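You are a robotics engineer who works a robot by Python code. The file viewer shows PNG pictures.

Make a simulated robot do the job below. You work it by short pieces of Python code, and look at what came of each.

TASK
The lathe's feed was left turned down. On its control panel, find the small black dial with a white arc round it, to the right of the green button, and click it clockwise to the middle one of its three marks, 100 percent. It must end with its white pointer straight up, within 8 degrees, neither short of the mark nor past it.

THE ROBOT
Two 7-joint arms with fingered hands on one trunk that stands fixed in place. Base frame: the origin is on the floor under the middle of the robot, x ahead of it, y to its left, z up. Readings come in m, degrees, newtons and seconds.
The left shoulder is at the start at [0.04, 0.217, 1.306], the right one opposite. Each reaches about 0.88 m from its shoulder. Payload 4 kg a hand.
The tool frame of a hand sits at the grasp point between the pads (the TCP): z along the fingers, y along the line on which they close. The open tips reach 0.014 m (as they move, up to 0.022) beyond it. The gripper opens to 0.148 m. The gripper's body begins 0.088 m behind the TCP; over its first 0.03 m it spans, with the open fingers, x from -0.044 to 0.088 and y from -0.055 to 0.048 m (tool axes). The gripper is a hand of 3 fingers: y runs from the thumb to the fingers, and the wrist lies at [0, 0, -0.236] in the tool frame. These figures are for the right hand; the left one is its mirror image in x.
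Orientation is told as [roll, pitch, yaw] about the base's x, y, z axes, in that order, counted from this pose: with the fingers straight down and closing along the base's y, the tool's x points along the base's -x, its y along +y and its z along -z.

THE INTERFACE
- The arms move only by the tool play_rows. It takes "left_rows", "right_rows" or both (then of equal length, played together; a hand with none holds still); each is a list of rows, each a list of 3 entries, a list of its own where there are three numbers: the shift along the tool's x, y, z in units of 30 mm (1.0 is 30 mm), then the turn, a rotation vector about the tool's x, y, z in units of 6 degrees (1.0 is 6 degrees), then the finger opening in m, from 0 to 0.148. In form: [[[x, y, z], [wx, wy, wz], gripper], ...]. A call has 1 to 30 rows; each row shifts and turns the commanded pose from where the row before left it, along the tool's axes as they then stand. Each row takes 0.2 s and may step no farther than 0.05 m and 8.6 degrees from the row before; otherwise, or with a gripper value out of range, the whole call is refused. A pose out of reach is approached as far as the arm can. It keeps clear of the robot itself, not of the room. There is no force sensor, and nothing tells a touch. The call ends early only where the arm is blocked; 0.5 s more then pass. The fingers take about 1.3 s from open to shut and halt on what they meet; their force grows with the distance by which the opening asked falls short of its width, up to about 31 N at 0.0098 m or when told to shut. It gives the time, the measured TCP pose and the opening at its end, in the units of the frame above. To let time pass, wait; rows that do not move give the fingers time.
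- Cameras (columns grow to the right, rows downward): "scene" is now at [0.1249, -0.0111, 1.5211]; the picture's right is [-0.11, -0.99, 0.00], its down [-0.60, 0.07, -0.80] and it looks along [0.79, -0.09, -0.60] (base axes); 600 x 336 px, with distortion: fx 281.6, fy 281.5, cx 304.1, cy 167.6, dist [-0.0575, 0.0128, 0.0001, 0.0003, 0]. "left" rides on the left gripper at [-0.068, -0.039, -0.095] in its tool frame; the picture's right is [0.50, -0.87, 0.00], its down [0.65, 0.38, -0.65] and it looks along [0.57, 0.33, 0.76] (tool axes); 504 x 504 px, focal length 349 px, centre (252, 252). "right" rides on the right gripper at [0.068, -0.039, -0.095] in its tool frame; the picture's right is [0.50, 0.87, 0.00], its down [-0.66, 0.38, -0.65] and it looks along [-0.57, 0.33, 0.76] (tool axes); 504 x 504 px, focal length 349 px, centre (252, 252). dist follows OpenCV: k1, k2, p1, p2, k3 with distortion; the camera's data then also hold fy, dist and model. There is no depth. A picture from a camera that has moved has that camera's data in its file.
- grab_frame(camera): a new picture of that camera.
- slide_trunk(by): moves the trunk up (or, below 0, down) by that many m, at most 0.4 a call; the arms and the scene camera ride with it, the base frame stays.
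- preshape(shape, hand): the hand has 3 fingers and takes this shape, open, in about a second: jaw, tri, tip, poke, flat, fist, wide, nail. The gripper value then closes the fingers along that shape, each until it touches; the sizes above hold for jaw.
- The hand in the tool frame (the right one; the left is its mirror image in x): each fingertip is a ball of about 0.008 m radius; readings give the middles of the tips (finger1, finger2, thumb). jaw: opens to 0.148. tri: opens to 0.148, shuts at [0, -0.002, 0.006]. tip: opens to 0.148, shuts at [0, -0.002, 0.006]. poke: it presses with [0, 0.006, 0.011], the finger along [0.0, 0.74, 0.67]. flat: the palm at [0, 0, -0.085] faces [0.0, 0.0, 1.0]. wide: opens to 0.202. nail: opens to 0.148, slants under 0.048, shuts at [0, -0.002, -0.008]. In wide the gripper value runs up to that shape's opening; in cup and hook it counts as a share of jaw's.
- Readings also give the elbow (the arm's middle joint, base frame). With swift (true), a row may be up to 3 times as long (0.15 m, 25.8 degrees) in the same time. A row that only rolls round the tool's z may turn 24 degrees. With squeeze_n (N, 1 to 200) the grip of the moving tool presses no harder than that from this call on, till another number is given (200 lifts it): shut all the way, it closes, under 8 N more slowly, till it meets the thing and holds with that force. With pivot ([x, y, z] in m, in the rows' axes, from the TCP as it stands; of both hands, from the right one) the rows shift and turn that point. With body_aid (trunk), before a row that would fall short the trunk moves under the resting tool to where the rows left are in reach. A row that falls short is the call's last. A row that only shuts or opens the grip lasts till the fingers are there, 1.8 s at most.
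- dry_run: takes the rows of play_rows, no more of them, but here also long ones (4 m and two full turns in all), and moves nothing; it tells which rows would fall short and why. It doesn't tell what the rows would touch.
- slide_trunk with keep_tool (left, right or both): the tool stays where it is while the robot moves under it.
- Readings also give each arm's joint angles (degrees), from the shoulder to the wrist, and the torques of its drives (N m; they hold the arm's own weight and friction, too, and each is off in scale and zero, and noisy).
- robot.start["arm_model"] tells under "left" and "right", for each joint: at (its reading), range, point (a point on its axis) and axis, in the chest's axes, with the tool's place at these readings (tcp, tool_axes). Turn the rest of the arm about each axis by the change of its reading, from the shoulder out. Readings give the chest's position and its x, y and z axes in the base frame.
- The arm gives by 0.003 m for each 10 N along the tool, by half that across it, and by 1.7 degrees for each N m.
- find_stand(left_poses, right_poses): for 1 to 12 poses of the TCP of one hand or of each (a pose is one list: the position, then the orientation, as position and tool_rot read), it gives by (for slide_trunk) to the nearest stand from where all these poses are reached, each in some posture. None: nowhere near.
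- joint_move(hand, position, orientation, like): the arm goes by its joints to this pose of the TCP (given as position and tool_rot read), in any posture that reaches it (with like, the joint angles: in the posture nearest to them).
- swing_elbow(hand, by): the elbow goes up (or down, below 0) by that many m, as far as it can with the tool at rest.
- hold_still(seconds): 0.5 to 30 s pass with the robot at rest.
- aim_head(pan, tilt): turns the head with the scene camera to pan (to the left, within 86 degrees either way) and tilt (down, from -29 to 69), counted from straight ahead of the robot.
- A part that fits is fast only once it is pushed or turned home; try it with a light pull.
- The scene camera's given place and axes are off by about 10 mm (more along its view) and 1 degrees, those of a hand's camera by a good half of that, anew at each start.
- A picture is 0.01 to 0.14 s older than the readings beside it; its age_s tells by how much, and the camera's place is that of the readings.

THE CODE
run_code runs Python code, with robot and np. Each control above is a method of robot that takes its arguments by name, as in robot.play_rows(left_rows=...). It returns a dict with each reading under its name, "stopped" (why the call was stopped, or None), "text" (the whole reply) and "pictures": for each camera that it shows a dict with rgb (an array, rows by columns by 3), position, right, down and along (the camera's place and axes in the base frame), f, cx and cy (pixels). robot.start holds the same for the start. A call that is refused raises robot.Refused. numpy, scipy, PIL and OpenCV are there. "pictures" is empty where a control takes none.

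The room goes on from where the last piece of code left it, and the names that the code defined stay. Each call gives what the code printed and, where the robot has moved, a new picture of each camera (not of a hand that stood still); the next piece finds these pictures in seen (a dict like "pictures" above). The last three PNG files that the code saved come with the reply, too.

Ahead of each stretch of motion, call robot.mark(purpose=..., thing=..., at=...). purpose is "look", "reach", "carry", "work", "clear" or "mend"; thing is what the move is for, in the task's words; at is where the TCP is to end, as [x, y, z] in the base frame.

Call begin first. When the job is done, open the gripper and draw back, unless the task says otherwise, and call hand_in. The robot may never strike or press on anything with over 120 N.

Request:
begin()

```text
The code runs in /workdir/runs/start0.
time_s: 0.0
left_position: [0.4253, 0.1521, 1.2708]
left_tool_rot: [-0.1, 0.0, 0.1]
left_gripper_width: 0.1478
left_shape: jaw
left_fingertips: [[-0.0712, 0.0407, 0.0057], [0.0711, 0.0411, 0.0063], [0.0, -0.082, 0.0056]]
left_joint angles: [120.8, 35.8, -93.9, 107.2, -102.1, 118.4, -57.9]
left_joint torques: [17.44, -3.2, 5.65, -2.64, -0.19, 0.2, -0.05]
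left_elbow: [0.311, 0.4079, 1.4655]
right_position: [0.346, -0.1628, 1.3214]
right_tool_rot: [0.0, 0.2, 0.0]
right_gripper_width: 0.1482
right_shape: jaw
right_fingertips: [[0.0711, 0.0415, 0.0054], [-0.0711, 0.0406, 0.0059], [0.0001, -0.0819, 0.0063]]
right_joint angles: [117.5, 38.3, -72.9, 116.5, -107.1, 139.1, 124.4]
right_joint torques: [14.36, -2.52, 5.67, -2.66, 0.04, 0.13, 0.02]
right_elbow: [0.306, -0.4195, 1.4566]
trunk travel left (down, up): [-0.475, 0.031]
chest position: [0.0045, -0.0002, 1.3043]
chest axes: [[1.0, -0.0002, -0.0042], [0.0002, 1.0, 0.0001], [0.0042, -0.0001, 1.0]]
head pan, tilt: [-6.3, 36.8]
at 0 s; pictures: scene, right, left
```

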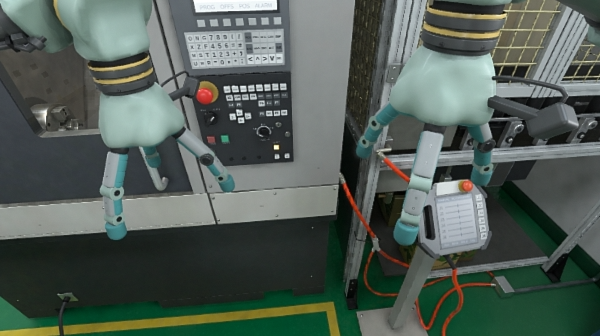

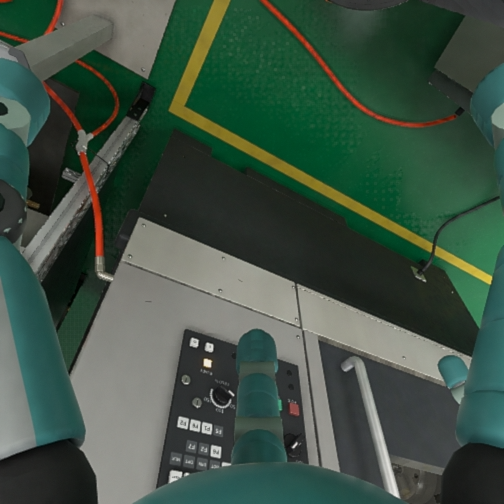

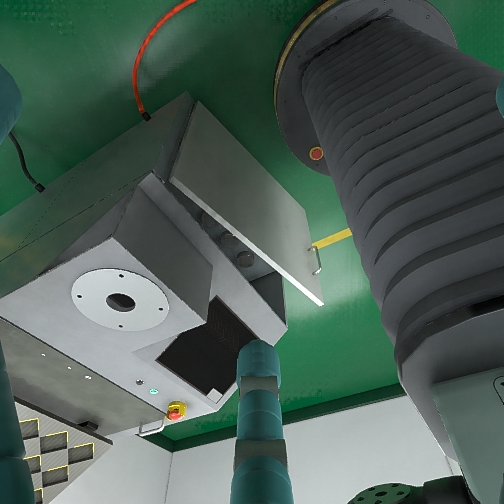

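```python
from PIL import Image
import cv2
print(robot.start.keys())
P=robot.start['pictures']
for k,v in P.items():
    print(k,{a:b for a,b in v.items() if a!='rgb'})
print(robot.start['arm_model'])
def crop(p,box,s,name):
    im=Image.fromarray(p['rgb']).crop(box)
    im=im.resize((im.width*s,im.height*s),Image.BICUBIC); im.save(name)
crop(P['scene'],(180,60,310,180),8,'a.png')
crop(P['right'],(150,320,320,490),6,'b.png')
```

```text
dict_keys(['stopped', 'text', 'time_s', 'left_position', 'left_tool_rot', 'left_gripper_width', 'left_shape', 'left_fingertips', 'left_joint angles', 'left_joint torques', 'left_elbow', 'right_position', 'right_tool_rot', 'right_gripper_width', 'right_shape', 'right_fingertips', 'right_joint angles', 'right_joint torques', 'right_elbow', 'trunk travel left (down, up)', 'chest position', 'chest axes', 'head pan, tilt', 'pictures', 'arm_model'])
scene {'position': array([ 0.1249, -0.0111,  1.5211]), 'right': array([-1.102e-01, -9.939e-01,  4.000e-04]), 'down': array([-0.5982,  0.066 , -0.7986]), 'along': array([ 0.7937, -0.0882, -0.6019]), 'f': 281.6, 'cx': 304.1, 'cy': 167.6, 'fy': 281.5, 'dist': array([-0.0575,  0.0128,  0.0001,  0.0003,  0.    ]), 'model': 'radial', 'age_s': 0.051}
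right {'position': array([ 0.2801, -0.2007,  1.4165]), 'right': array([-0.4983,  0.867 ,  0.0031]), 'down': array([0.6578, 0.3758, 0.6527]), 'along': array([ 0.5648,  0.3272, -0.7576]), 'f': 349.2, 'cx': 252.0, 'cy': 252.0, 'age_s': 0.049}
left {'position': array([0.4933, 0.1148, 1.3647]), 'right': array([-4.990e-01, -8.666e-01,  5.000e-04]), 'down': array([-0.6557,  0.3779,  0.6537]), 'along': array([-0.5667,  0.3259, -0.7567]), 'f': 349.2, 'cx': 252.0, 'cy': 252.0, 'age_s': 0.048}
{'left': {'at': [120.85, 35.81, -93.88, 107.2, -102.06, 118.4, -57.95], 'range': [[-66.0, 170.0], [-23.0, 147.0], [-147.0, 147.0], [2.0, 144.0], [-164.0, 164.0], [-164.0, 164.0], [-172.0, 172.0]], 'point': [[0.0345, 0.1465, 0.001], [0.0345, 0.2167, 0.001], [0.1106, 0.2808, 0.0468], [0.3043, 0.406, 0.1612], [0.3561, 0.3316, 0.185], [0.4138, 0.1529, 0.2056], [0.4143, 0.1529, 0.1506]], 'axis': [[0.0, -1.0, 0.0001], [-0.5163, 0.0001, 0.8564], [-0.6945, -0.5851, -0.4187], [0.4812, 0.0548, -0.8749], [-0.3055, 0.946, -0.1088], [0.4559, 0.7339, 0.5036], [-0.0075, 0.0, 1.0]], 'slides': [False, False, False, False, False, False, False], 'tcp': [0.4156, 0.1529, -0.0301], 'tool_axes': [[-1.0, 0.0002, -0.0075], [0.0002, 1.0, 0.0], [0.0075, 0.0, -1.0]]}, 'right': {'at': [117.48, 38.33, -72.85, 116.53, -107.1, 139.14, 124.36], 'range': [[-66.0, 170.0], [-23.0, 147.0], [-147.0, 147.0], [2.0, 144.0], [-164.0, 164.0], [-164.0, 164.0], [-172.0, 172.0]], 'point': [[0.0345, -0.1463, 0.001], [0.0345, -0.2164, 0.001], [0.1106, -0.2844, 0.041], [0.2998, -0.4204, 0.1504], [0.3269, -0.3428, 0.1956], [0.3338, -0.1638, 0.2555], [0.3342, -0.1638, 0.2005]], 'axis': [[0.0, -1.0, 0.0001], [0.4652, -0.0001, -0.8852], [0.6944, -0.6202, 0.365], [-0.6064, -0.2312, 0.7608], [0.0365, 0.9477, 0.3171], [-0.4848, 0.715, -0.5038], [0.0072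, -0.0002, -1.0]], 'slides': [False, False, False, False, False, False, False], 'tcp': [0.3355, -0.1638, 0.0198], 'tool_axes': [[-1.0, 0.0005, -0.0072], [0.0005, 1.0, -0.0002], [0.0072, -0.0002, -1.0]]}}
at 0 s; pictures: a.png, b.png
```

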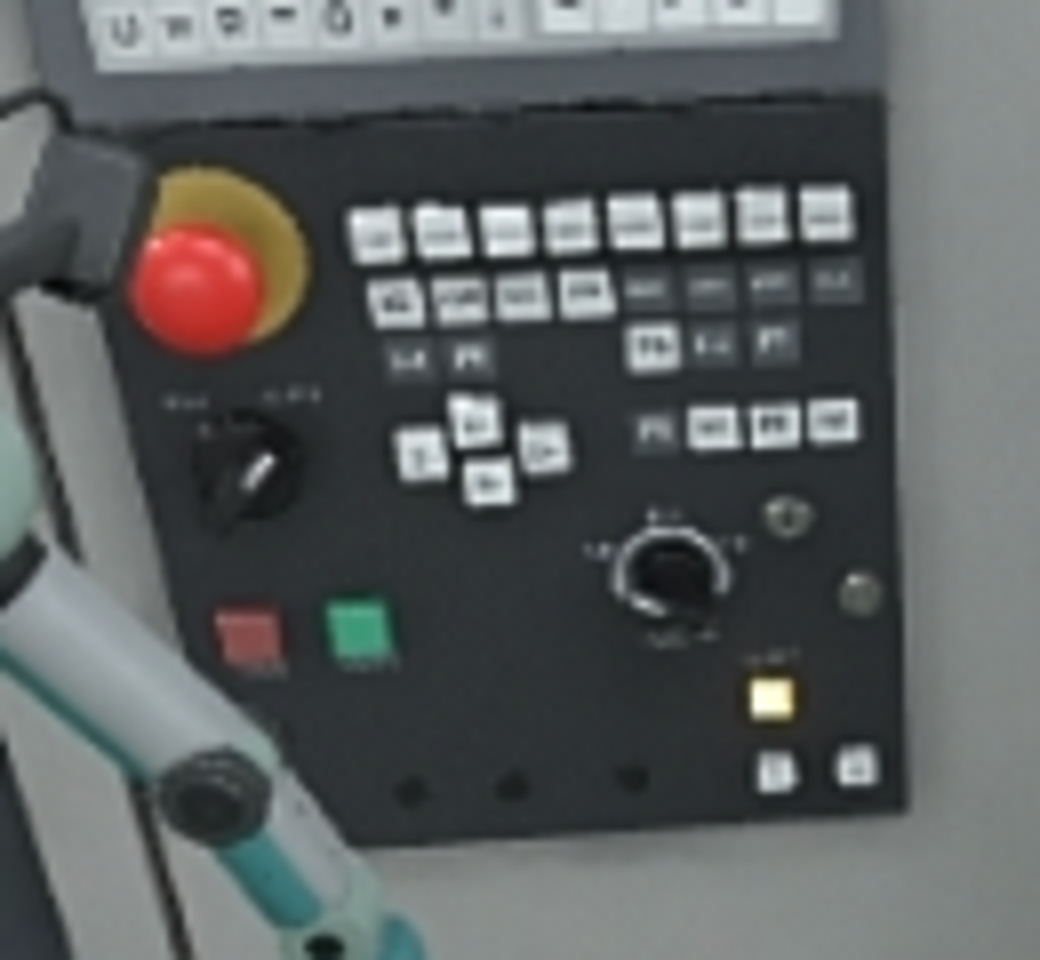

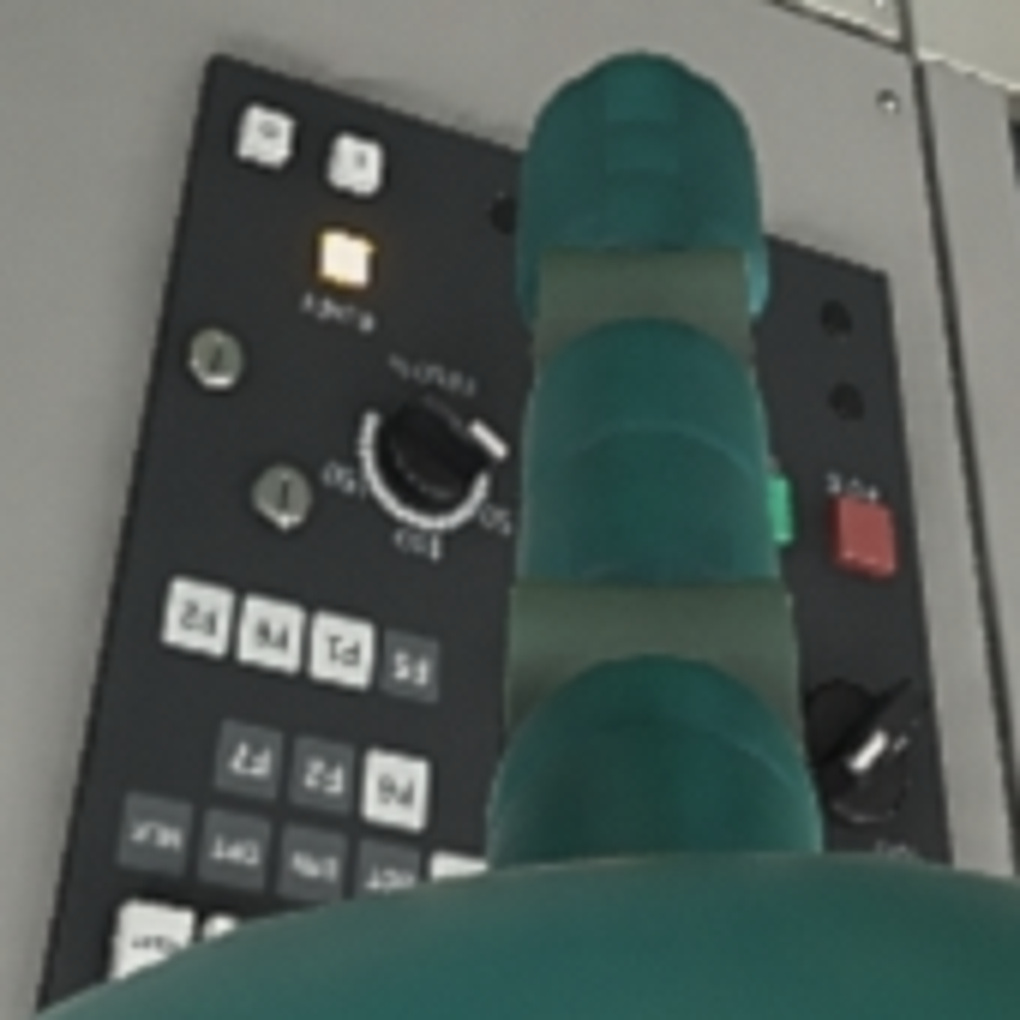

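```python
from scipy.spatial.transform import Rotation as Rot
def ray(p,u,v):
    if 'dist' in p:
        K=np.array([[p['f'],0,p['cx']],[0,p['fy'],p['cy']],[0,0,1]])
        x,y=cv2.undistortPoints(np.array([[[u,v]]],float),K,np.array(p['dist']))[0,0]
    else:
        x,y=(u-p['cx'])/p['f'],(v-p['cy'])/p['f']
    d=x*np.array(p['right'])+y*np.array(p['down'])+np.array(p['along'])
    return np.array(p['position']),d/np.linalg.norm(d)
def proj(p,X):
    q=np.array(X)-p['position']; x,y,z=q@p['right'],q@p['down'],q@p['along']
    x/=z;y/=z
    if 'dist' in p:
        k=p['dist'];r2=x*x+y*y;s=1+k[0]*r2+k[1]*r2*r2
        x,y=x*s,y*s
    return np.array([p['cx']+p['f']*x,p['cy']+p.get('fy',p['f'])*y])
def tri(rs):
    A=np.zeros((3,3));b=np.zeros(3)
    for o,d in rs:
        M=np.eye(3)-np.outer(d,d);A+=M;b+=M@o
    X=np.linalg.solve(A,b)
    return X,[np.linalg.norm(np.cross(X-o,d)) for o,d in rs]
C={'yel':((771,697),(344,258)),'O':((857,766),(266,136)),'I':((776,772),(356,165)),'k1':((788,516),(282,495)),'k2':((860,592),(215,357)),'cBR':((908,812),(213,55)),'red':((250,636),(864,535)),'F2':((833,420),(198,617)),'F6':((774,424),(270,635)),'F1':((713,427),(342,652)),'F5':((655,432),(410,668)),'F6w':((652,347),(395,792)),'hole':((631,777),(505,215)),'arc':((672,578),(425,465)),'ptr':((645,603),(487,440)),'sel':((260,470),(868,752))}
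for k,(a,b) in C.items():
    X,e=tri([ray(P['scene'],180+a[0]/8,60+a[1]/8),ray(P['right'],150+b[0]/6,320+b[1]/6)])
    print(k,X.round(4),np.round(e,4))
crop(P['scene'],(245,112,285,152),24,'a.png')
im=Image.fromarray(P['right']['rgb']).crop((197,372,247,422)).resize((1000,1000),Image.BICUBIC).rotate(180); im.save('b.png')
crop(P['scene'],(0,0,600,336),3,'c.png')
```

```text
yel [ 0.7644 -0.0075  1.1046] [0.0054 0.0054]
O [ 0.7618 -0.0355  1.0763] [0.0053 0.0053]
I [ 0.7622 -0.0076  1.0759] [0.005 0.005]
k1 [ 0.7673 -0.0165  1.1715] [0.005 0.005]
k2 [ 0.7682 -0.0388  1.1408] [0.0056 0.0056]
cBR [ 0.7664 -0.0531  1.0522] [0.0052 0.0052]
red [0.7597 0.1572 1.144 ] [0.0044 0.0044]
F2 [ 0.772  -0.0322  1.2024] [0.0047 0.0047]
F6 [ 0.7716 -0.0137  1.2026] [0.0044 0.0044]
F1 [0.7716 0.0054 1.2026] [0.0044 0.0044]
F5 [0.7707 0.0234 1.2028] [0.004 0.004]
F6w [0.7716 0.0221 1.2307] [0.0041 0.0041]
hole [0.7658 0.042  1.0747] [0.0054 0.0054]
arc [0.7663 0.022  1.1533] [0.0037 0.0037]
ptr [0.7476 0.0302 1.1541] [0.0049 0.0049]
sel [0.7428 0.1393 1.2104] [0.0045 0.0045]
at 0 s; pictures: a.png, b.png, c.png
```

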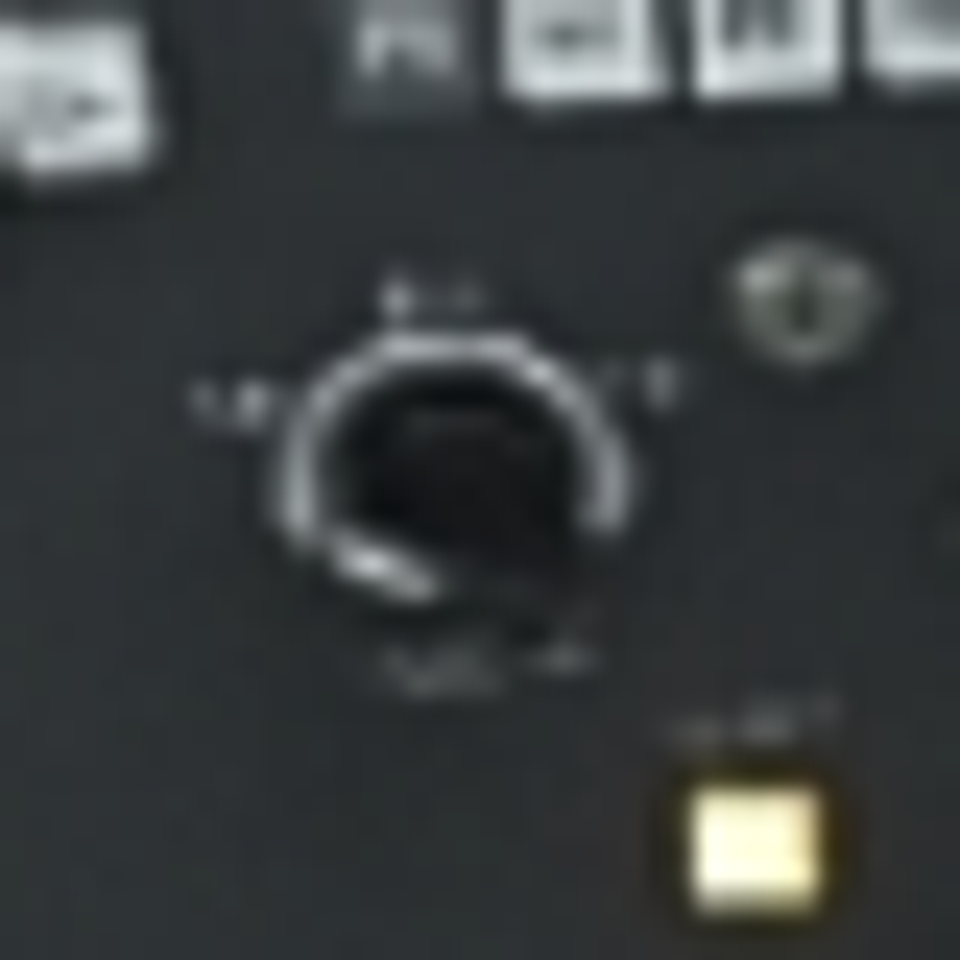

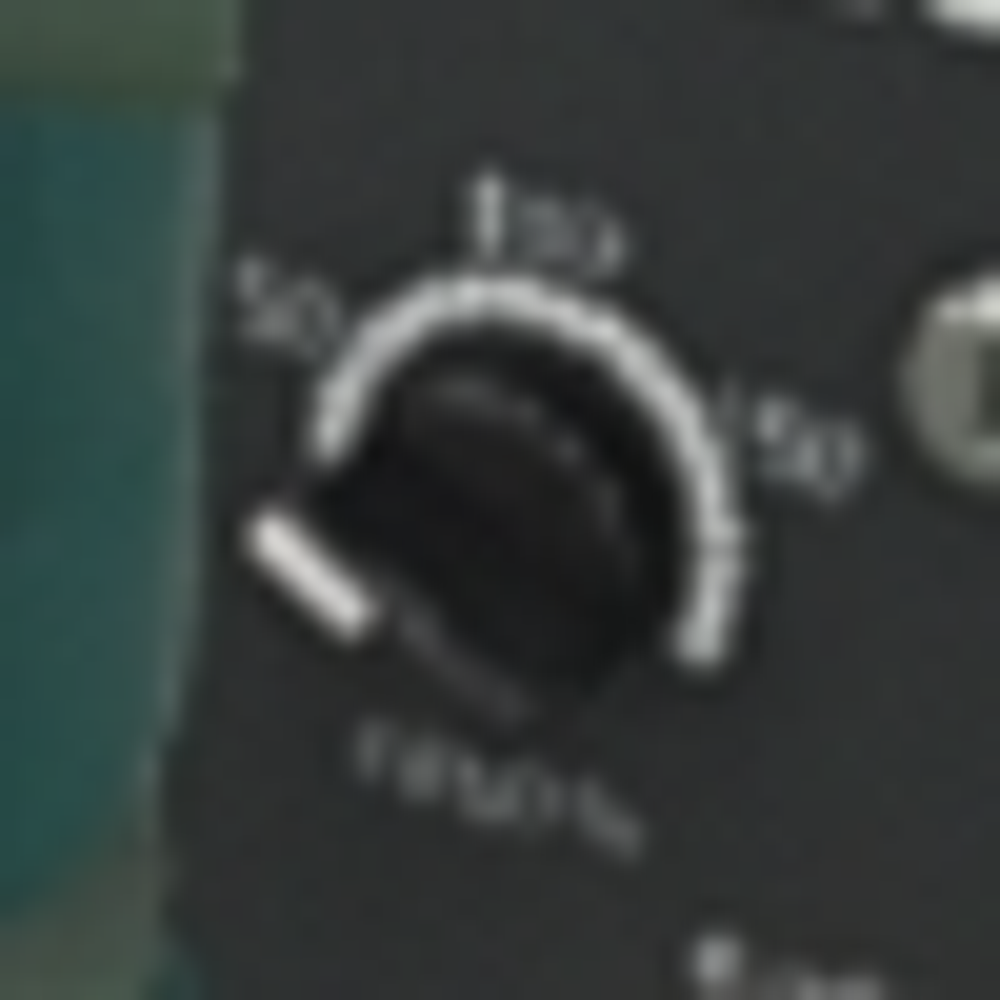

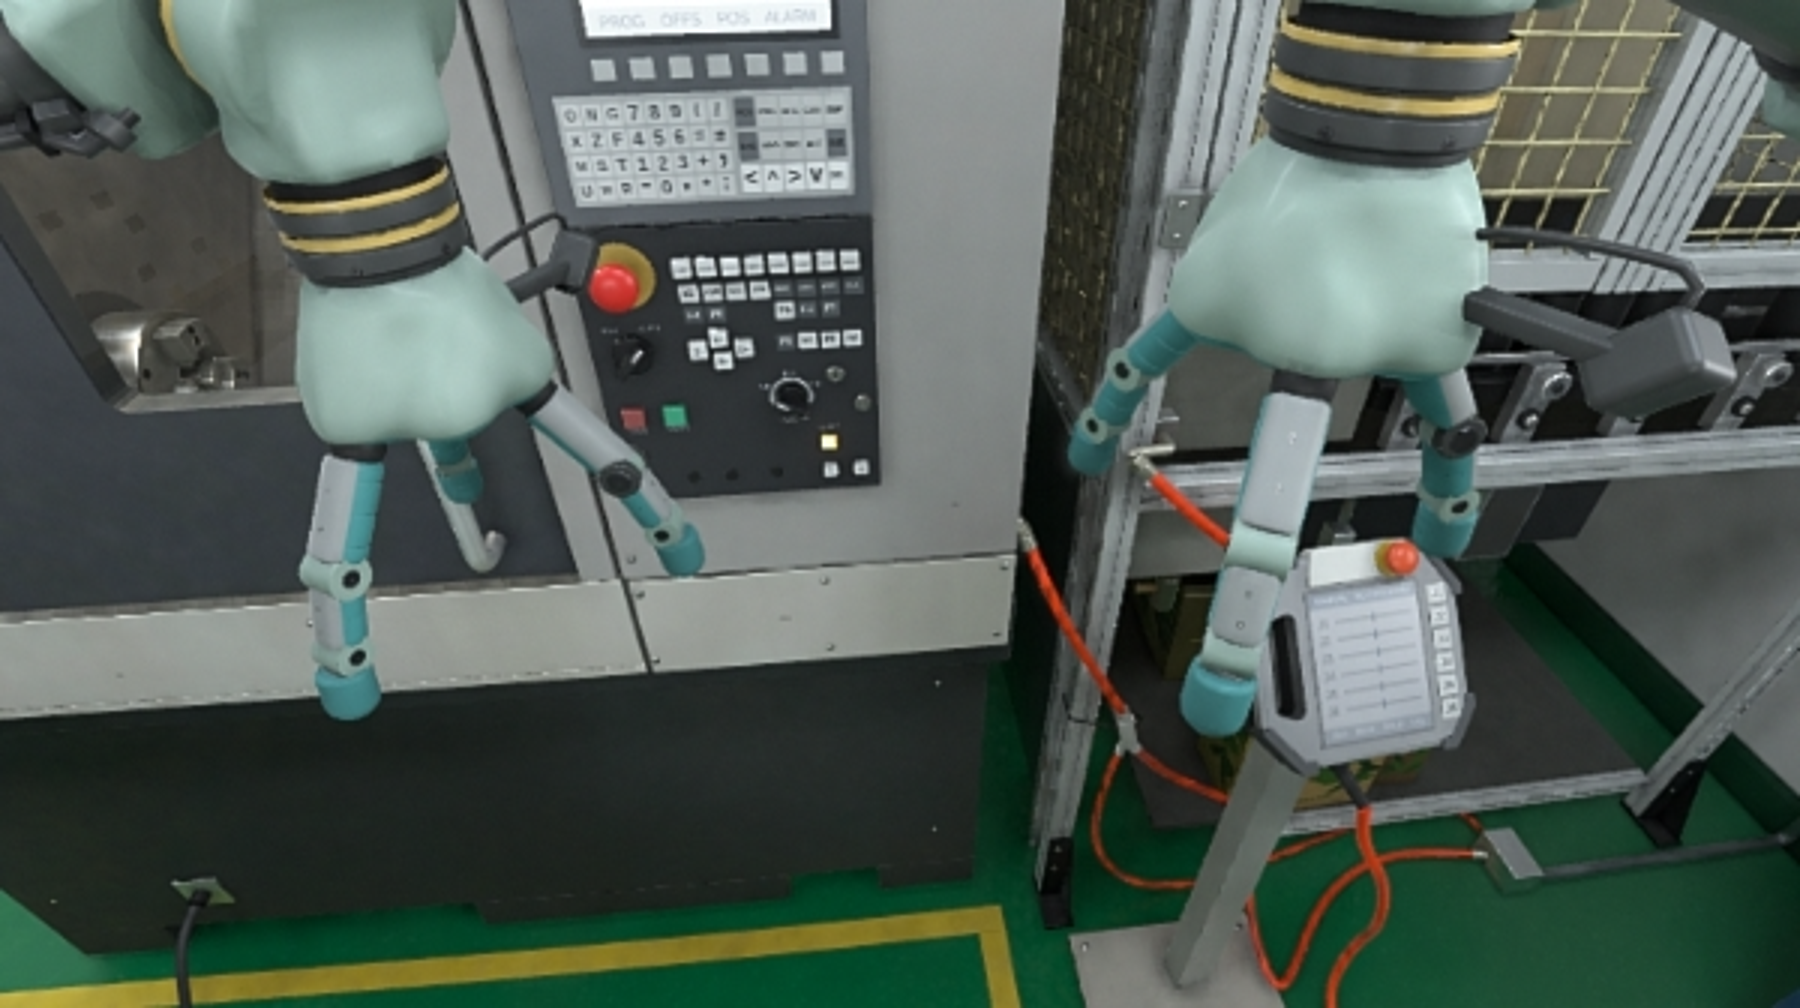

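```python
R0=np.diag([-1.,1,-1])
def R_of(rpy): return Rot.from_euler('xyz',rpy,degrees=True).as_matrix()@R0
def rpy_of(R): return Rot.from_matrix(R@R0.T).as_euler('xyz',degrees=True)
def rows_from(poses,p,R):
    rows=[]
    for q,Q,g in poses:
        t=R.T@(np.array(q)-p)/0.03
        w=Rot.from_matrix(R.T@Q).as_rotvec(degrees=True)/6
        rows.append([t.tolist(),w.tolist(),float(g)]); p,R=np.array(q),Q
    return rows
def Rface(roll): # z along +X ; roll clockwise as seen by robot; roll 0: y=+Y, x=-Z
    B=np.array([[0,0,-1.],[0,1,0],[1,0,0]]).T
    return Rot.from_rotvec([roll,0,0],degrees=True).as_matrix()@B
def line(p0,Ra,p1,Rb,g0,g1,n,ease=True):
    w=Rot.from_matrix(Ra.T@Rb).as_rotvec(); out=[]
    for i in range(1,n+1):
        s=i/n
        if ease: s=0.5*s+0.5*(3*s*s-2*s**3)
        out.append((np.array(p0)*(1-s)+np.array(p1)*s,Ra@Rot.from_rotvec(w*s).as_matrix(),g0+(g1-g0)*s))
    return out
def rectify(p,x,yc,zc,h,n=800):
    ys=yc-np.linspace(-h,h,n); zs=zc-np.linspace(-h,h,n)
    Y,Z=np.meshgrid(ys,zs); q=np.stack([np.full_like(Y,x),Y,Z],-1)-p['position']
    a,b,c=q@p['right'],q@p['down'],q@p['along']; a/=c;b/=c
    if 'dist' in p:
        k=p['dist'];r2=a*a+b*b;s=1+k[0]*r2+k[1]*r2*r2;a*=s;b*=s
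    return cv2.remap(p['rgb'],(p['cx']+p['f']*a-0.5).astype('f4'),(p['cy']+p.get('fy',p['f'])*b-0.5).astype('f4'),cv2.INTER_CUBIC)
def avg(cam,n=6):
    fs=[robot.grab_frame(camera=cam)['pictures'][cam] for _ in range(n)]
    p=dict(fs[-1]); p['rgb']=np.mean([f['rgb'] for f in fs],0).round().astype('u1'); return p
def gam(a,g=0.55): return (255*(a/255.)**g).astype('u1')
S0=avg('scene',3);Rr0=avg('right',3)
Image.fromarray(gam(np.hstack([rectify(S0,0.768,0.022,1.153,0.05),rectify(Rr0,0.768,0.022,1.153,0.05)]))).save('a.png')
st=robot.start
for hand in ['right','left']:
    p=np.array(st[hand+'_position']);R=R_of(st[hand+'_tool_rot'])
    for roll in [-60,120]:
        Q=Rface(roll)
        ps=line(p,R,[0.65,0.022,1.153],Q,.148,.07,22,False)+line([0.65,0.022,1.153],Q,[0.75,0.022,1.153],Q,.07,.07,4,False)+line([0.75,0.022,1.153],Q,[0.75,0.022,1.153],Rface(roll+60),.07,.07,4,False)
        r=robot.dry_run(**{hand+'_rows':rows_from(ps,p,R)})
        print(hand,roll,np.degrees(np.linalg.norm(Rot.from_matrix(R.T@Q).as_rotvec())),r['text'])
```

```text
right -60 104.63248550884686 right hand would fall short: row 19, 20, 21, 22, 23, 24, 25, 26, 27, 28, 29, 30 (row 19: joint 3, 5 at its end (1 is at the shoulder); short by 0.014 m and 4.0 degrees; another posture of the arm reaches the last pose; with body_aid the robot looks for a place from which the rows are in reach)
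right fingertips at the last pose, as now bent (base frame): [[0.756, 0.061, 1.084], [0.755, 0.061, 1.226], [0.756, -0.062, 1.155]]
right 120 138.66602728169258 right hand would fall short: row 12, 13, 14, 15, 16, 17, 18, 19, 20, 21, 22, 23, 24, 25, 26, 27, 28, 29, 30 (row 12: joint 5, 7 at its end (1 is at the shoulder); short by 0.018 m and 7.0 degrees; another posture of the arm reaches the last pose; with body_aid the robot looks for a place from which the rows are in reach)
right fingertips at the last pose, as now bent (base frame): [[0.756, -0.021, 1.226], [0.756, -0.021, 1.084], [0.756, 0.102, 1.155]]
left -60 104.38804244828842 left hand would fall short: row 14, 15, 16, 17, 18, 19, 20, 21, 22, 23, 24, 25, 26, 27, 28, 29, 30 (row 14: joint 5 at its end (1 is at the shoulder); short by 0.006 m and 2.0 degrees; another posture of the arm reaches the last pose; with body_aid the robot looks for a place from which the rows are in reach)
left fingertips at the last pose, as now bent (base frame): [[0.755, 0.064, 1.225], [0.755, 0.064, 1.083], [0.755, -0.059, 1.153]]
left 120 138.72128032741347 left hand would fall short: row 19, 20, 21, 22, 23, 24, 25, 26, 27, 28, 29, 30 (row 19: joint 3, 5 at its end (1 is at the shoulder); short by 0.013 m and 7.0 degrees; another posture of the arm reaches the last pose; with body_aid the robot looks for a place from which the rows are in reach)
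left fingertips at the last pose, as now bent (base frame): [[0.755, -0.018, 1.083], [0.755, -0.019, 1.225], [0.755, 0.104, 1.154]]
at 0 s; pictures: scene, a.png
```

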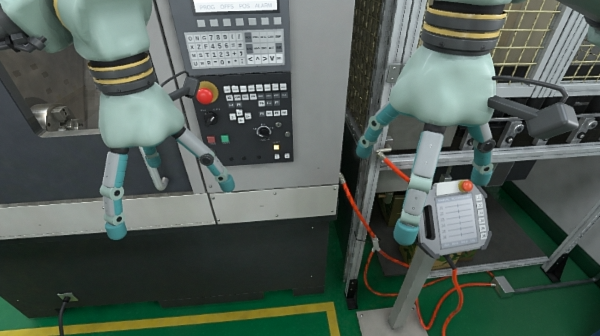

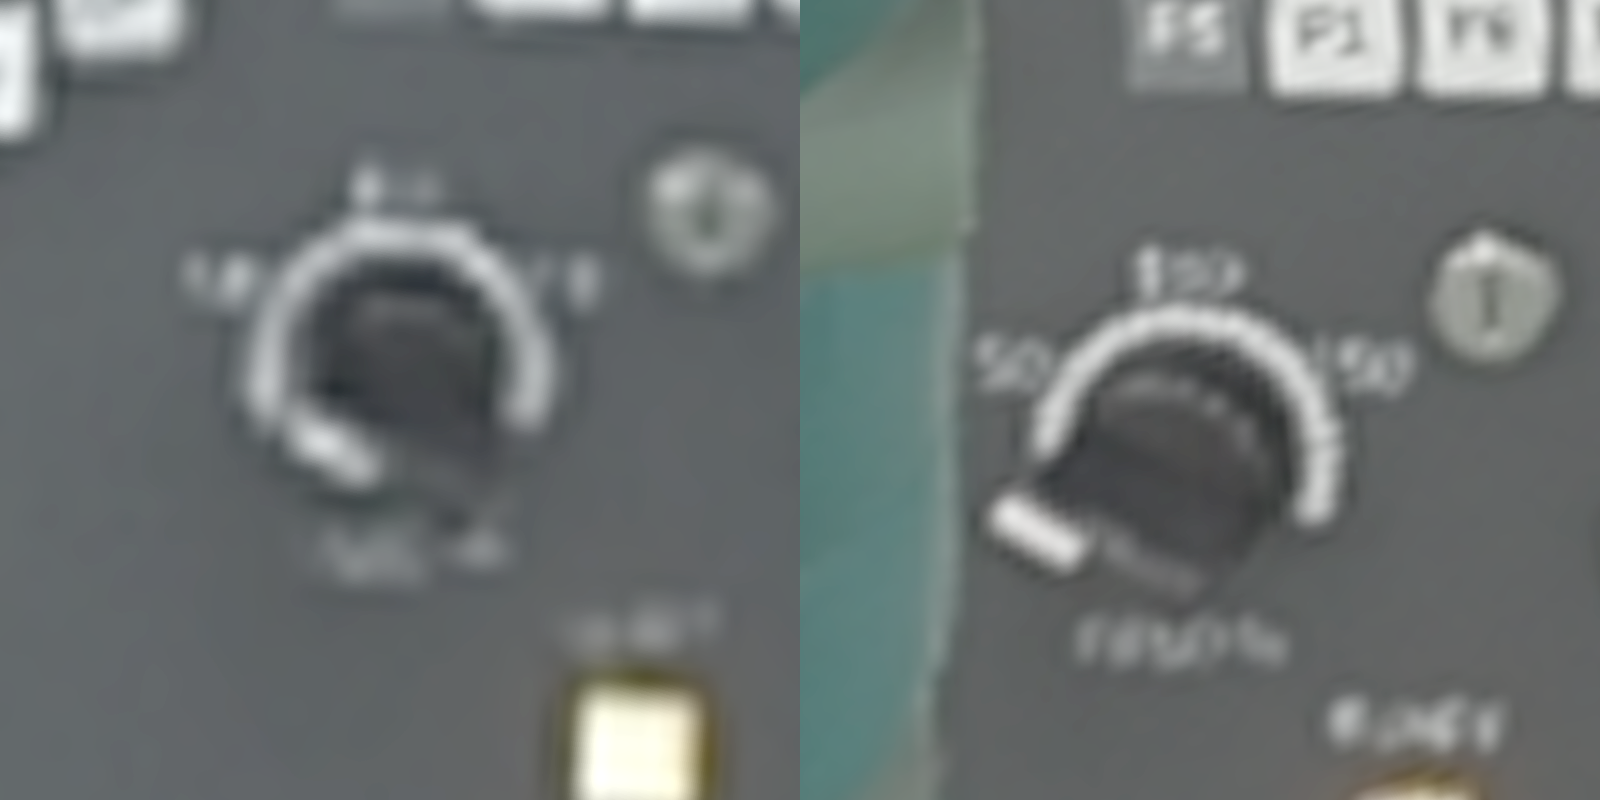

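```python
from scipy.optimize import least_squares
AM=st['arm_model']
def fk(hand,q,chest=None,axes=None,pts=False):
    m=AM[hand]
    c=np.array(st['chest position'] if chest is None else chest); A=np.array(st['chest axes'] if axes is None else axes).T
    Rr=np.eye(3);t=np.zeros(3);PP=[]
    for i in range(7):
        a=np.array(m['axis'][i]);a=a/np.linalg.norm(a);p=np.array(m['point'][i])
        PP.append(c+A@(Rr@p+t))
        Ri=Rot.from_rotvec(a*np.radians(q[i]-m['at'][i])).as_matrix()
        t=t+Rr@(p-Ri@p);Rr=Rr@Ri
    X=c+A@(Rr@np.array(m['tcp'])+t);Q=A@Rr@np.array(m['tool_axes']).T
    return (X,Q,np.array(PP)) if pts else (X,Q)
def ik(hand,p,R,q0,reg=0.0,chest=None,qref=None):
    rg=np.array(AM[hand]['range']); qref=q0 if qref is None else qref
    def f(q):
        X,Q=fk(hand,q,chest)
        return np.r_[(X-p)*1000,Rot.from_matrix(R.T@Q).as_rotvec(degrees=True)*3,reg*(q-qref)]
    s=least_squares(f,np.clip(q0,rg[:,0]+1,rg[:,1]-1),bounds=(rg[:,0],rg[:,1]),max_nfev=60)
    return s.x,np.linalg.norm(s.fun[:6])
rng=np.random.default_rng(0)
for hand in ['right','left']:
    q0=np.array(st[hand+'_joint angles']); print(hand,q0,fk(hand,q0)[0])
    rg=np.array(AM[hand]['range'])
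    for roll in [-60,120]:
        sols=[]
        for k in range(14):
            qi=q0 if k==0 else rng.uniform(rg[:,0],rg[:,1])
            q,e=ik(hand,np.array([0.70,0.022,1.153]),Rface(roll),qi,0.01,qref=q0)
            if e<1 and not any(np.abs(q-s).max()<8 for s in sols):
                sols.append(q); print(' ',roll,q.round(0),round(e,2),'d',np.abs(q-q0).max().round(),'elbow',fk(hand,q,pts=True)[2][3].round(2))
```

```text
right [ 117.5   38.3  -72.9  116.5 -107.1  139.1  124.4] [ 0.34025043 -0.16390195  1.32264908]
  -60 [ 64.   8. -80.  87. 128.  90.  90.] 0.01 d 235.0 elbow [ 0.37 -0.24  1.15]
  -60 [ 34. -13. -29.  87. -31. -54. -94.] 0.12 d 218.0 elbow [ 0.26 -0.12  1.03]
  -60 [ 74.   9. -96.  87.  12. -96. -22.] 0.03 d 236.0 elbow [ 0.39 -0.24  1.2 ]
  -60 [ 42.  -3. -46.  87. -22. -68. -74.] 0.02 d 207.0 elbow [ 0.3  -0.18  1.05]
  -60 [ 52.   5. -63.  87. -11. -80. -55.] 0.03 d 220.0 elbow [ 0.34 -0.22  1.09]
  -60 [ 58.   7. -71.  87.  -5. -86. -46.] 0.03 d 225.0 elbow [ 0.35 -0.23  1.12]
  120 [ 31. -19. -22.  87. -34. -48.  76.] 0.02 d 187.0 elbow [ 0.24 -0.09  1.03]
  120 [ 50.   3. -59.  87. -13. -78. 121.] 0.06 d 217.0 elbow [ 0.33 -0.21  1.08]
  120 [  84.    6. -111.   87.  141.  100.  -69.] 0.02 d 249.0 elbow [ 0.4  -0.23  1.26]
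  120 [ 34. -13. -29.  87. -31. -55.  87.] 0.02 d 194.0 elbow [ 0.26 -0.12  1.03]
left [ 120.8   35.8  -93.9  107.2 -102.1  118.4  -57.9] [0.42012406 0.15267931 1.27203877]
  -60 [ 57.  13. -70.  93. 127.  84.  24.] 0.01 d 229.0 elbow [0.35 0.27 1.11]
  -60 [ 45.   7. -51.  93. 125.  72.  12.] 0.09 d 227.0 elbow [0.31 0.23 1.06]
  120 [ 32.  -9. -26.  93. 127.  53. 172.] 0.02 d 230.0 elbow [0.25 0.14 1.02]
  120 [ 58.  14. -72.  93.  -3. -85.  75.] 0.14 d 203.0 elbow [0.35 0.28 1.12]
  120 [ 28. -23.  -9.  93. -24. -40.  -6.] 0.01 d 159.0 elbow [0.22 0.07 1.02]
  120 [  72.   16.  -93.   93.  133.   94. -141.] 0.04 d 235.0 elbow [0.38 0.29 1.2 ]
  120 [ 42.   4. -46.  93. -17. -69.  46.] 0.25 d 187.0 elbow [0.3  0.22 1.05]
  120 [ 29. -18. -15.  93. -25. -45.   4.] 0.09 d 163.0 elbow [0.23 0.1  1.02]
at 0 s; pictures: none, as the robot has not moved
```

```python
c0=np.array(st['chest position'])
for hand in ['right','left']:
    q0=np.array(st[hand+'_joint angles'])
    for dz in [0,-0.1,-0.2,-0.3,-0.4]:
        for roll in [-60,120]:
          out=[]
          for x in [0.65,0.75]:
            q,e=ik(hand,np.array([x,0.022,1.153]),Rface(roll),q0,0.01,chest=c0+[0,0,dz])
            out.append((q.round(0).tolist(),round(e,1)))
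          print(hand,dz,roll,out)
```

```text
right 0 -60 [([117.0, -19.0, -147.0, 94.0, -164.0, 91.0, 151.0], np.float64(43.5)), ([106.0, -15.0, -147.0, 69.0, -164.0, 73.0, 144.0], np.float64(37.9))]
right 0 120 [([18.0, -23.0, -6.0, 95.0, -164.0, 17.0, 165.0], np.float64(59.9)), ([51.0, -2.0, -51.0, 74.0, -21.0, -64.0, 115.0], np.float64(0.0))]
right -0.1 -60 [([129.0, -18.0, -147.0, 101.0, -164.0, 86.0, 155.0], np.float64(22.7)), ([118.0, -13.0, -147.0, 77.0, -164.0, 71.0, 147.0], np.float64(20.2))]
right -0.1 120 [([25.0, -23.0, -5.0, 101.0, -164.0, 27.0, 162.0], np.float64(81.3)), ([42.0, -23.0, 2.0, 77.0, -164.0, 20.0, 165.0], np.float64(66.9))]
right -0.2 -60 [([141.0, -14.0, -147.0, 104.0, -164.0, 78.0, 158.0], np.float64(3.2)), ([128.0, -10.0, -147.0, 80.0, -164.0, 65.0, 149.0], np.float64(1.4))]
right -0.2 120 [([36.0, -23.0, -2.0, 102.0, -164.0, 36.0, 161.0], np.float64(101.8)), ([51.0, -23.0, 5.0, 77.0, -164.0, 27.0, 163.0], np.float64(83.8))]
right -0.3 -60 [([139.0, 1.0, -127.0, 99.0, -164.0, 82.0, 128.0], np.float64(0.0)), ([125.0, 1.0, -122.0, 74.0, -164.0, 68.0, 119.0], np.float64(0.0))]
right -0.3 120 [([49.0, -23.0, 1.0, 99.0, -164.0, 43.0, 160.0], np.float64(119.6)), ([63.0, -23.0, 8.0, 73.0, -164.0, 32.0, 161.0], np.float64(98.0))]
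right -0.4 -60 [([133.0, 8.0, -103.0, 88.0, -164.0, 87.0, 98.0], np.float64(0.0)), ([122.0, 2.0, -100.0, 61.0, -161.0, 69.0, 91.0], np.float64(0.0))]
right -0.4 120 [([75.0, -5.0, -7.0, 89.0, -164.0, 70.0, 172.0], np.float64(131.3)), ([84.0, -10.0, -3.0, 60.0, -164.0, 51.0, 172.0], np.float64(106.6))]
left 0 -60 [([118.0, -14.0, -147.0, 99.0, -164.0, 91.0, 91.0], np.float64(53.9)), ([108.0, -10.0, -147.0, 74.0, -164.0, 72.0, 84.0], np.float64(46.5))]
left 0 120 [([118.0, -14.0, -147.0, 99.0, -164.0, 91.0, -89.0], np.float64(53.9)), ([108.0, -10.0, -147.0, 74.0, -164.0, 72.0, -96.0], np.float64(46.5))]
left -0.1 -60 [([131.0, -12.0, -147.0, 105.0, -164.0, 86.0, 94.0], np.float64(33.5)), ([120.0, -8.0, -147.0, 81.0, -164.0, 70.0, 87.0], np.float64(29.1))]
left -0.1 120 [([131.0, -12.0, -147.0, 105.0, -164.0, 86.0, -86.0], np.float64(33.5)), ([120.0, -8.0, -147.0, 81.0, -164.0, 70.0, -93.0], np.float64(29.0))]
left -0.2 -60 [([142.0, -8.0, -147.0, 107.0, -164.0, 77.0, 96.0], np.float64(13.6)), ([129.0, -5.0, -147.0, 84.0, -164.0, 64.0, 89.0], np.float64(10.0))]
left -0.2 120 [([142.0, -8.0, -147.0, 107.0, -164.0, 77.0, -84.0], np.float64(13.6)), ([129.0, -5.0, -147.0, 84.0, -164.0, 64.0, -91.0], np.float64(10.0))]
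left -0.3 -60 [([144.0, 4.0, -135.0, 104.0, -164.0, 76.0, 77.0], np.float64(0.0)), ([129.0, 5.0, -128.0, 80.0, -164.0, 65.0, 66.0], np.float64(0.0))]
left -0.3 120 [([144.0, 4.0, -135.0, 104.0, -164.0, 76.0, -103.0], np.float64(0.0)), ([130.0, 4.0, -130.0, 80.0, -163.0, 63.0, -112.0], np.float64(0.0))]
left -0.4 -60 [([134.0, 14.0, -105.0, 93.0, -164.0, 85.0, 39.0], np.float64(0.0)), ([121.0, 9.0, -98.0, 67.0, -164.0, 70.0, 30.0], np.float64(0.0))]
left -0.4 120 [([146.0, 9.0, -123.0, 93.0, -152.0, 71.0, -123.0], np.float64(0.0)), ([135.0, 4.0, -125.0, 67.0, -146.0, 55.0, -129.0], np.float64(0.0))]
at 0 s; pictures: none, as the robot has not moved
```

```python
np.set_printoptions(suppress=True,linewidth=170)
def show(hand,q1,n=10):
    q0=np.array(st[hand+'_joint angles']); oth='left' if hand=='right' else 'right'
    Xo,Qo,Po=fk(oth,np.array(st[oth+'_joint angles']),pts=True)
    a=fk(hand,q0)[0];b=fk(hand,q1)[0];u=(b-a)/np.linalg.norm(b-a)
    O=np.array([Xo+Qo@[0,0,-t] for t in np.linspace(0,0.25,11)])
    for s in np.linspace(0,1,n+1):
        X,Q,PP=fk(hand,q0+(q1-q0)*s,pts=True)
        H=np.array([X+Q@[0,0,-t] for t in np.linspace(0,0.25,11)])
        print('  ',round(s,1),X.round(3),'z',Q[:,2].round(2),'wr',PP[5].round(2),'el',PP[3].round(2),'dev',np.linalg.norm(np.cross(X-a,u)).round(2),'oth',np.linalg.norm(H[:,None]-O[None],axis=2).min().round(2))
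for hand,roll,qs in [('right',-60,[52,5,-63,87,-11,-80,-55]),('right',120,[42,-3,-46,87,-22,-68,106]),('right',-60,[64,8,-80,87,128,90,90]),('left',120,[50,9,-60,93,-10,-78,60]),('left',-60,[58,14,-72,93,-3,-85,-105])]:
    q,e=ik(hand,np.array([0.66,0.022,1.153]),Rface(roll),np.array(qs,float),0.01)
    print(hand,roll,q.round(),e); show(hand,q)
```

```text
right -60 [ 48.   5. -62.  96. -10. -87. -57.] 0.0005505492528230635
   0.0 [ 0.34  -0.164  1.323] z [ 0. -0. -1.] wr [ 0.34 -0.16  1.56] el [ 0.3  -0.42  1.45] dev 0.0 oth 0.33
   0.1 [ 0.363 -0.089  1.299] z [-0.03  0.24 -0.97] wr [ 0.37 -0.15  1.53] el [ 0.33 -0.4   1.42] dev 0.05 oth 0.25
   0.2 [ 0.37  -0.007  1.292] z [-0.11  0.51 -0.85] wr [ 0.4  -0.13  1.49] el [ 0.35 -0.38  1.39] dev 0.12 oth 0.17
   0.3 [0.372 0.069 1.309] z [-0.2   0.76 -0.62] wr [ 0.42 -0.11  1.45] el [ 0.37 -0.37  1.35] dev 0.19 oth 0.1
   0.4 [0.384 0.128 1.344] z [-0.22  0.93 -0.3 ] wr [ 0.44 -0.09  1.41] el [ 0.38 -0.35  1.31] dev 0.25 oth 0.04
   0.5 [0.419 0.161 1.382] z [-0.12  0.99  0.05] wr [ 0.45 -0.07  1.37] el [ 0.39 -0.33  1.27] dev 0.28 oth 0.01
   0.6 [0.478 0.168 1.405] z [0.1  0.94 0.33] wr [ 0.45 -0.05  1.33] el [ 0.39 -0.31  1.23] dev 0.29 oth 0.06
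   0.7 [0.551 0.15  1.394] z [0.41 0.78 0.48] wr [ 0.46 -0.03  1.28] el [ 0.38 -0.29  1.19] dev 0.26 oth 0.12
   0.8 [0.617 0.114 1.342] z [0.71 0.55 0.44] wr [ 0.45 -0.02  1.24] el [ 0.37 -0.27  1.15] dev 0.2 oth 0.15
   0.9 [0.658 0.069 1.256] z [0.92 0.28 0.26] wr [0.44 0.   1.19] el [ 0.35 -0.24  1.11] dev 0.11 oth 0.16
   1.0 [0.66  0.022 1.153] z [1. 0. 0.] wr [0.42 0.02 1.15] el [ 0.32 -0.22  1.07] dev 0.0 oth 0.18
right 120 [ 37.  -3. -46.  96. -21. -74. 104.] 0.0005498626131064153
   0.0 [ 0.34  -0.164  1.323] z [ 0. -0. -1.] wr [ 0.34 -0.16  1.56] el [ 0.3  -0.42  1.45] dev 0.0 oth 0.33
   0.1 [ 0.362 -0.086  1.299] z [-0.03  0.24 -0.97] wr [ 0.37 -0.14  1.53] el [ 0.34 -0.4   1.42] dev 0.06 oth 0.25
   0.2 [ 0.366 -0.001  1.293] z [-0.12  0.51 -0.85] wr [ 0.4  -0.12  1.49] el [ 0.36 -0.38  1.38] dev 0.13 oth 0.16
   0.3 [0.363 0.076 1.312] z [-0.23  0.76 -0.61] wr [ 0.42 -0.1   1.46] el [ 0.38 -0.35  1.34] dev 0.2 oth 0.1
   0.4 [0.369 0.135 1.351] z [-0.27  0.92 -0.27] wr [ 0.43 -0.08  1.42] el [ 0.39 -0.33  1.29] dev 0.26 oth 0.05
   0.5 [0.398 0.166 1.396] z [-0.2   0.98  0.1 ] wr [ 0.44 -0.06  1.37] el [ 0.39 -0.3   1.24] dev 0.3 oth 0.02
   0.6 [0.454 0.169 1.427] z [0.01 0.91 0.41] wr [ 0.45 -0.05  1.33] el [ 0.38 -0.28  1.19] dev 0.31 oth 0.04
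   0.7 [0.529 0.148 1.422] z [0.33 0.74 0.58] wr [ 0.45 -0.03  1.28] el [ 0.37 -0.25  1.15] dev 0.28 oth 0.1
   0.8 [0.603 0.11  1.371] z [0.66 0.51 0.55] wr [ 0.45 -0.01  1.24] el [ 0.34 -0.23  1.1 ] dev 0.22 oth 0.15
   0.9 [0.653 0.065 1.275] z [0.91 0.25 0.34] wr [0.44 0.01 1.2 ] el [ 0.31 -0.2   1.06] dev 0.12 oth 0.16
   1.0 [0.66  0.022 1.153] z [ 1. -0.  0.] wr [0.42 0.02 1.15] el [ 0.28 -0.18  1.03] dev 0.0 oth 0.18
right -60 [ 62.  10. -81.  96. 123. 100.  83.] 0.0009018469080048741
   0.0 [ 0.34  -0.164  1.323] z [ 0. -0. -1.] wr [ 0.34 -0.16  1.56] el [ 0.3  -0.42  1.45] dev 0.0 oth 0.33
   0.1 [ 0.268 -0.143  1.315] z [-0.43  0.02 -0.9 ] wr [ 0.37 -0.15  1.53] el [ 0.33 -0.41  1.43] dev 0.06 oth 0.3
   0.2 [ 0.212 -0.131  1.347] z [-0.79 -0.01 -0.62] wr [ 0.4  -0.13  1.49] el [ 0.35 -0.39  1.4 ] dev 0.09 oth 0.28
   0.3 [ 0.189 -0.124  1.407] z [-0.98 -0.06 -0.2 ] wr [ 0.42 -0.11  1.46] el [ 0.36 -0.37  1.37] dev 0.11 oth 0.26
   0.4 [ 0.211 -0.12   1.475] z [-0.96 -0.12  0.26] wr [ 0.44 -0.09  1.41] el [ 0.38 -0.36  1.34] dev 0.14 oth 0.25
   0.5 [ 0.277 -0.115  1.527] z [-0.73 -0.17  0.66] wr [ 0.45 -0.07  1.37] el [ 0.38 -0.34  1.31] dev 0.19 oth 0.23
   0.6 [ 0.376 -0.104  1.544] z [-0.34 -0.21  0.92] wr [ 0.46 -0.06  1.33] el [ 0.39 -0.32  1.28] dev 0.23 oth 0.21
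   0.7 [ 0.487 -0.085  1.511] z [ 0.13 -0.21  0.97] wr [ 0.46 -0.04  1.28] el [ 0.39 -0.3   1.24] dev 0.24 oth 0.19
   0.8 [ 0.587 -0.057  1.426] z [ 0.58 -0.17  0.8 ] wr [ 0.45 -0.02  1.24] el [ 0.38 -0.29  1.21] dev 0.21 oth 0.17
   0.9 [ 0.65  -0.021  1.301] z [ 0.89 -0.1   0.45] wr [0.44 0.   1.19] el [ 0.38 -0.27  1.17] dev 0.13 oth 0.17
   1.0 [0.66  0.022 1.153] z [ 1.  0. -0.] wr [0.42 0.02 1.15] el [ 0.36 -0.25  1.14] dev 0.0 oth 0.18
left 120 [ 46.  11. -58. 102. -10. -84.  59.] 0.00047348274635525554
   0.0 [0.42  0.153 1.272] z [ 0.  0. -1.] wr [0.42 0.15 1.51] el [0.31 0.41 1.46] dev 0.0 oth 0.33
   0.1 [0.432 0.072 1.246] z [-0.01 -0.26 -0.96] wr [0.43 0.13 1.47] el [0.33 0.39 1.43] dev 0.07 oth 0.26
   0.2 [ 0.43  -0.011  1.24 ] z [-0.07 -0.54 -0.84] wr [0.45 0.12 1.44] el [0.36 0.38 1.4 ] dev 0.14 oth 0.2
   0.3 [ 0.427 -0.085  1.258] z [-0.12 -0.79 -0.61] wr [0.45 0.1  1.4 ] el [0.37 0.36 1.36] dev 0.21 oth 0.13
   0.4 [ 0.435 -0.138  1.294] z [-0.11 -0.95 -0.3 ] wr [0.46 0.09 1.36] el [0.38 0.35 1.31] dev 0.26 oth 0.1
   0.5 [ 0.461 -0.164  1.333] z [ 0.   -1.    0.02] wr [0.46 0.07 1.33] el [0.38 0.33 1.27] dev 0.29 oth 0.12
   0.6 [ 0.508 -0.162  1.359] z [ 0.21 -0.94  0.28] wr [0.46 0.06 1.29] el [0.38 0.32 1.23] dev 0.29 oth 0.16
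   0.7 [ 0.567 -0.135  1.356] z [ 0.47 -0.77  0.42] wr [0.45 0.05 1.26] el [0.37 0.3  1.18] dev 0.26 oth 0.21
   0.8 [ 0.621 -0.089  1.317] z [ 0.74 -0.54  0.4 ] wr [0.45 0.04 1.22] el [0.36 0.29 1.14] dev 0.2 oth 0.24
   0.9 [ 0.656 -0.034  1.245] z [ 0.93 -0.27  0.25] wr [0.44 0.03 1.19] el [0.34 0.27 1.1 ] dev 0.11 oth 0.26
   1.0 [0.66  0.022 1.153] z [ 1. -0.  0.] wr [0.42 0.02 1.15] el [0.31 0.26 1.06] dev 0.0 oth 0.26
left -60 [  54.   15.  -71.  102.   -2.  -92. -106.] 0.0005348151649569544
   0.0 [0.42  0.153 1.272] z [ 0.  0. -1.] wr [0.42 0.15 1.51] el [0.31 0.41 1.46] dev 0.0 oth 0.33
   0.1 [0.433 0.076 1.246] z [-0.01 -0.26 -0.97] wr [0.44 0.14 1.47] el [0.33 0.39 1.44] dev 0.06 oth 0.27
   0.2 [ 0.435 -0.004  1.24 ] z [-0.06 -0.54 -0.84] wr [0.45 0.12 1.44] el [0.35 0.38 1.4 ] dev 0.13 oth 0.2
   0.3 [ 0.436 -0.076  1.256] z [-0.09 -0.78 -0.62] wr [0.46 0.11 1.4 ] el [0.37 0.37 1.37] dev 0.2 oth 0.15
   0.4 [ 0.448 -0.128  1.288] z [-0.06 -0.94 -0.33] wr [0.46 0.09 1.36] el [0.38 0.36 1.33] dev 0.25 oth 0.12
   0.5 [ 0.479 -0.154  1.321] z [ 0.06 -1.   -0.03] wr [0.46 0.08 1.33] el [0.38 0.35 1.29] dev 0.27 oth 0.14
   0.6 [ 0.527 -0.153  1.341] z [ 0.27 -0.94  0.21] wr [0.46 0.07 1.29] el [0.38 0.33 1.26] dev 0.27 oth 0.18
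   0.7 [ 0.582 -0.128  1.334] z [ 0.53 -0.78  0.33] wr [0.46 0.06 1.25] el [0.38 0.32 1.22] dev 0.24 oth 0.22
   0.8 [ 0.632 -0.085  1.295] z [ 0.77 -0.55  0.32] wr [0.45 0.04 1.22] el [0.37 0.31 1.18] dev 0.18 oth 0.25
   0.9 [ 0.66  -0.033  1.231] z [ 0.94 -0.28  0.19] wr [0.44 0.03 1.19] el [0.36 0.3  1.14] dev 0.09 oth 0.26
   1.0 [0.66  0.022 1.153] z [ 1. -0.  0.] wr [0.42 0.02 1.15] el [0.34 0.28 1.1 ] dev 0.0 oth 0.26
at 0 s; pictures: none, as the robot has not moved
```

```python
from scipy.spatial.transform import RotationSpline
from scipy.interpolate import CubicSpline
def minrot(a,b):
    a=a/np.linalg.norm(a);b=b/np.linalg.norm(b);v=np.cross(a,b)
    return Rot.from_rotvec(v/np.linalg.norm(v)*np.arctan2(np.linalg.norm(v),a@b)).as_matrix()
def via_path(p,R,pm,yaw,el,pe,Re,n,g0,g1,extra=0):
    d=np.array([np.cos(np.radians(el))*np.cos(np.radians(yaw)),np.cos(np.radians(el))*np.sin(np.radians(yaw)),np.sin(np.radians(el))])
    Ra=minrot(R[:,2],d)@R; Rb=minrot(Re[:,2],d)@Re
    tw=Rot.from_matrix(Ra.T@Rb).as_rotvec()
    Rm=Ra@Rot.from_rotvec(tw*0.55).as_matrix()
    a1=np.linalg.norm(Rot.from_matrix(R.T@Rm).as_rotvec());a2=np.linalg.norm(Rot.from_matrix(Rm.T@Re).as_rotvec())
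    T=[0,a1/(a1+a2),1]
    rs=RotationSpline(T,Rot.from_matrix([R,Rm,Re])); cs=CubicSpline(T,[p,pm,pe],bc_type='natural')
    ss=np.linspace(0,1,301);RR=rs(ss);L=np.r_[0,np.cumsum((RR[:-1].inv()*RR[1:]).magnitude())]
    tt=np.interp(np.linspace(0,L[-1],n+1)[1:],L,ss)
    return [(cs(t),rs(t).as_matrix(),g0+(g1-g0)*min(1,t*1.6)) for t in tt],np.degrees(L[-1])
pL=np.array(st['left_position']);RL=R_of(st['left_tool_rot'])
pe=np.array([0.65,0.022,1.153]);pg=np.array([0.75,0.022,1.153])
for yaw in [-55,-70,-85]:
  for el in [-15,0,20]:
    ps,L=via_path(pL,RL,np.array([0.52,0.09,1.24]),yaw,el,pe,Rface(-60),26,.148,.06)
    ps+=[(pg,Rface(-60),.06),(pg,Rface(0),.06),(pg,Rface(15),.06)]
    r=robot.dry_run(left_rows=rows_from(ps,pL,RL))
    print(yaw,el,round(L),r['text'].split('\n')[0][:230])
print(r.keys())
```

```text
-55 -15 134 left hand would fall short: row 19, 20, 21, 22, 23, 24, 25, 26, 27, 28, 29 (row 19: joint 5 at its end (1 is at the shoulder); short by 0.007 m and 3.0 degrees; another posture of the arm reaches the last pose; with body_aid the r
-55 0 149 left hand would fall short: row 21, 22, 23, 24, 25, 26, 27, 28, 29 (row 21: joint 5 at its end (1 is at the shoulder); short by 0.014 m and 5.0 degrees; another posture of the arm reaches the last pose; with body_aid the robot loo
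-55 20 173 every row is in reach
-70 -15 149 every row is in reach
-70 0 164 every row is in reach
-70 20 187 every row is in reach
-85 -15 164 every row is in reach
-85 0 180 every row is in reach
-85 20 204 every row is in reach
dict_keys(['stopped', 'text', 'every row is in reach', 'left fingertips at the last pose, as now bent (base frame)', 'pictures'])
at 0 s; pictures: scene
```

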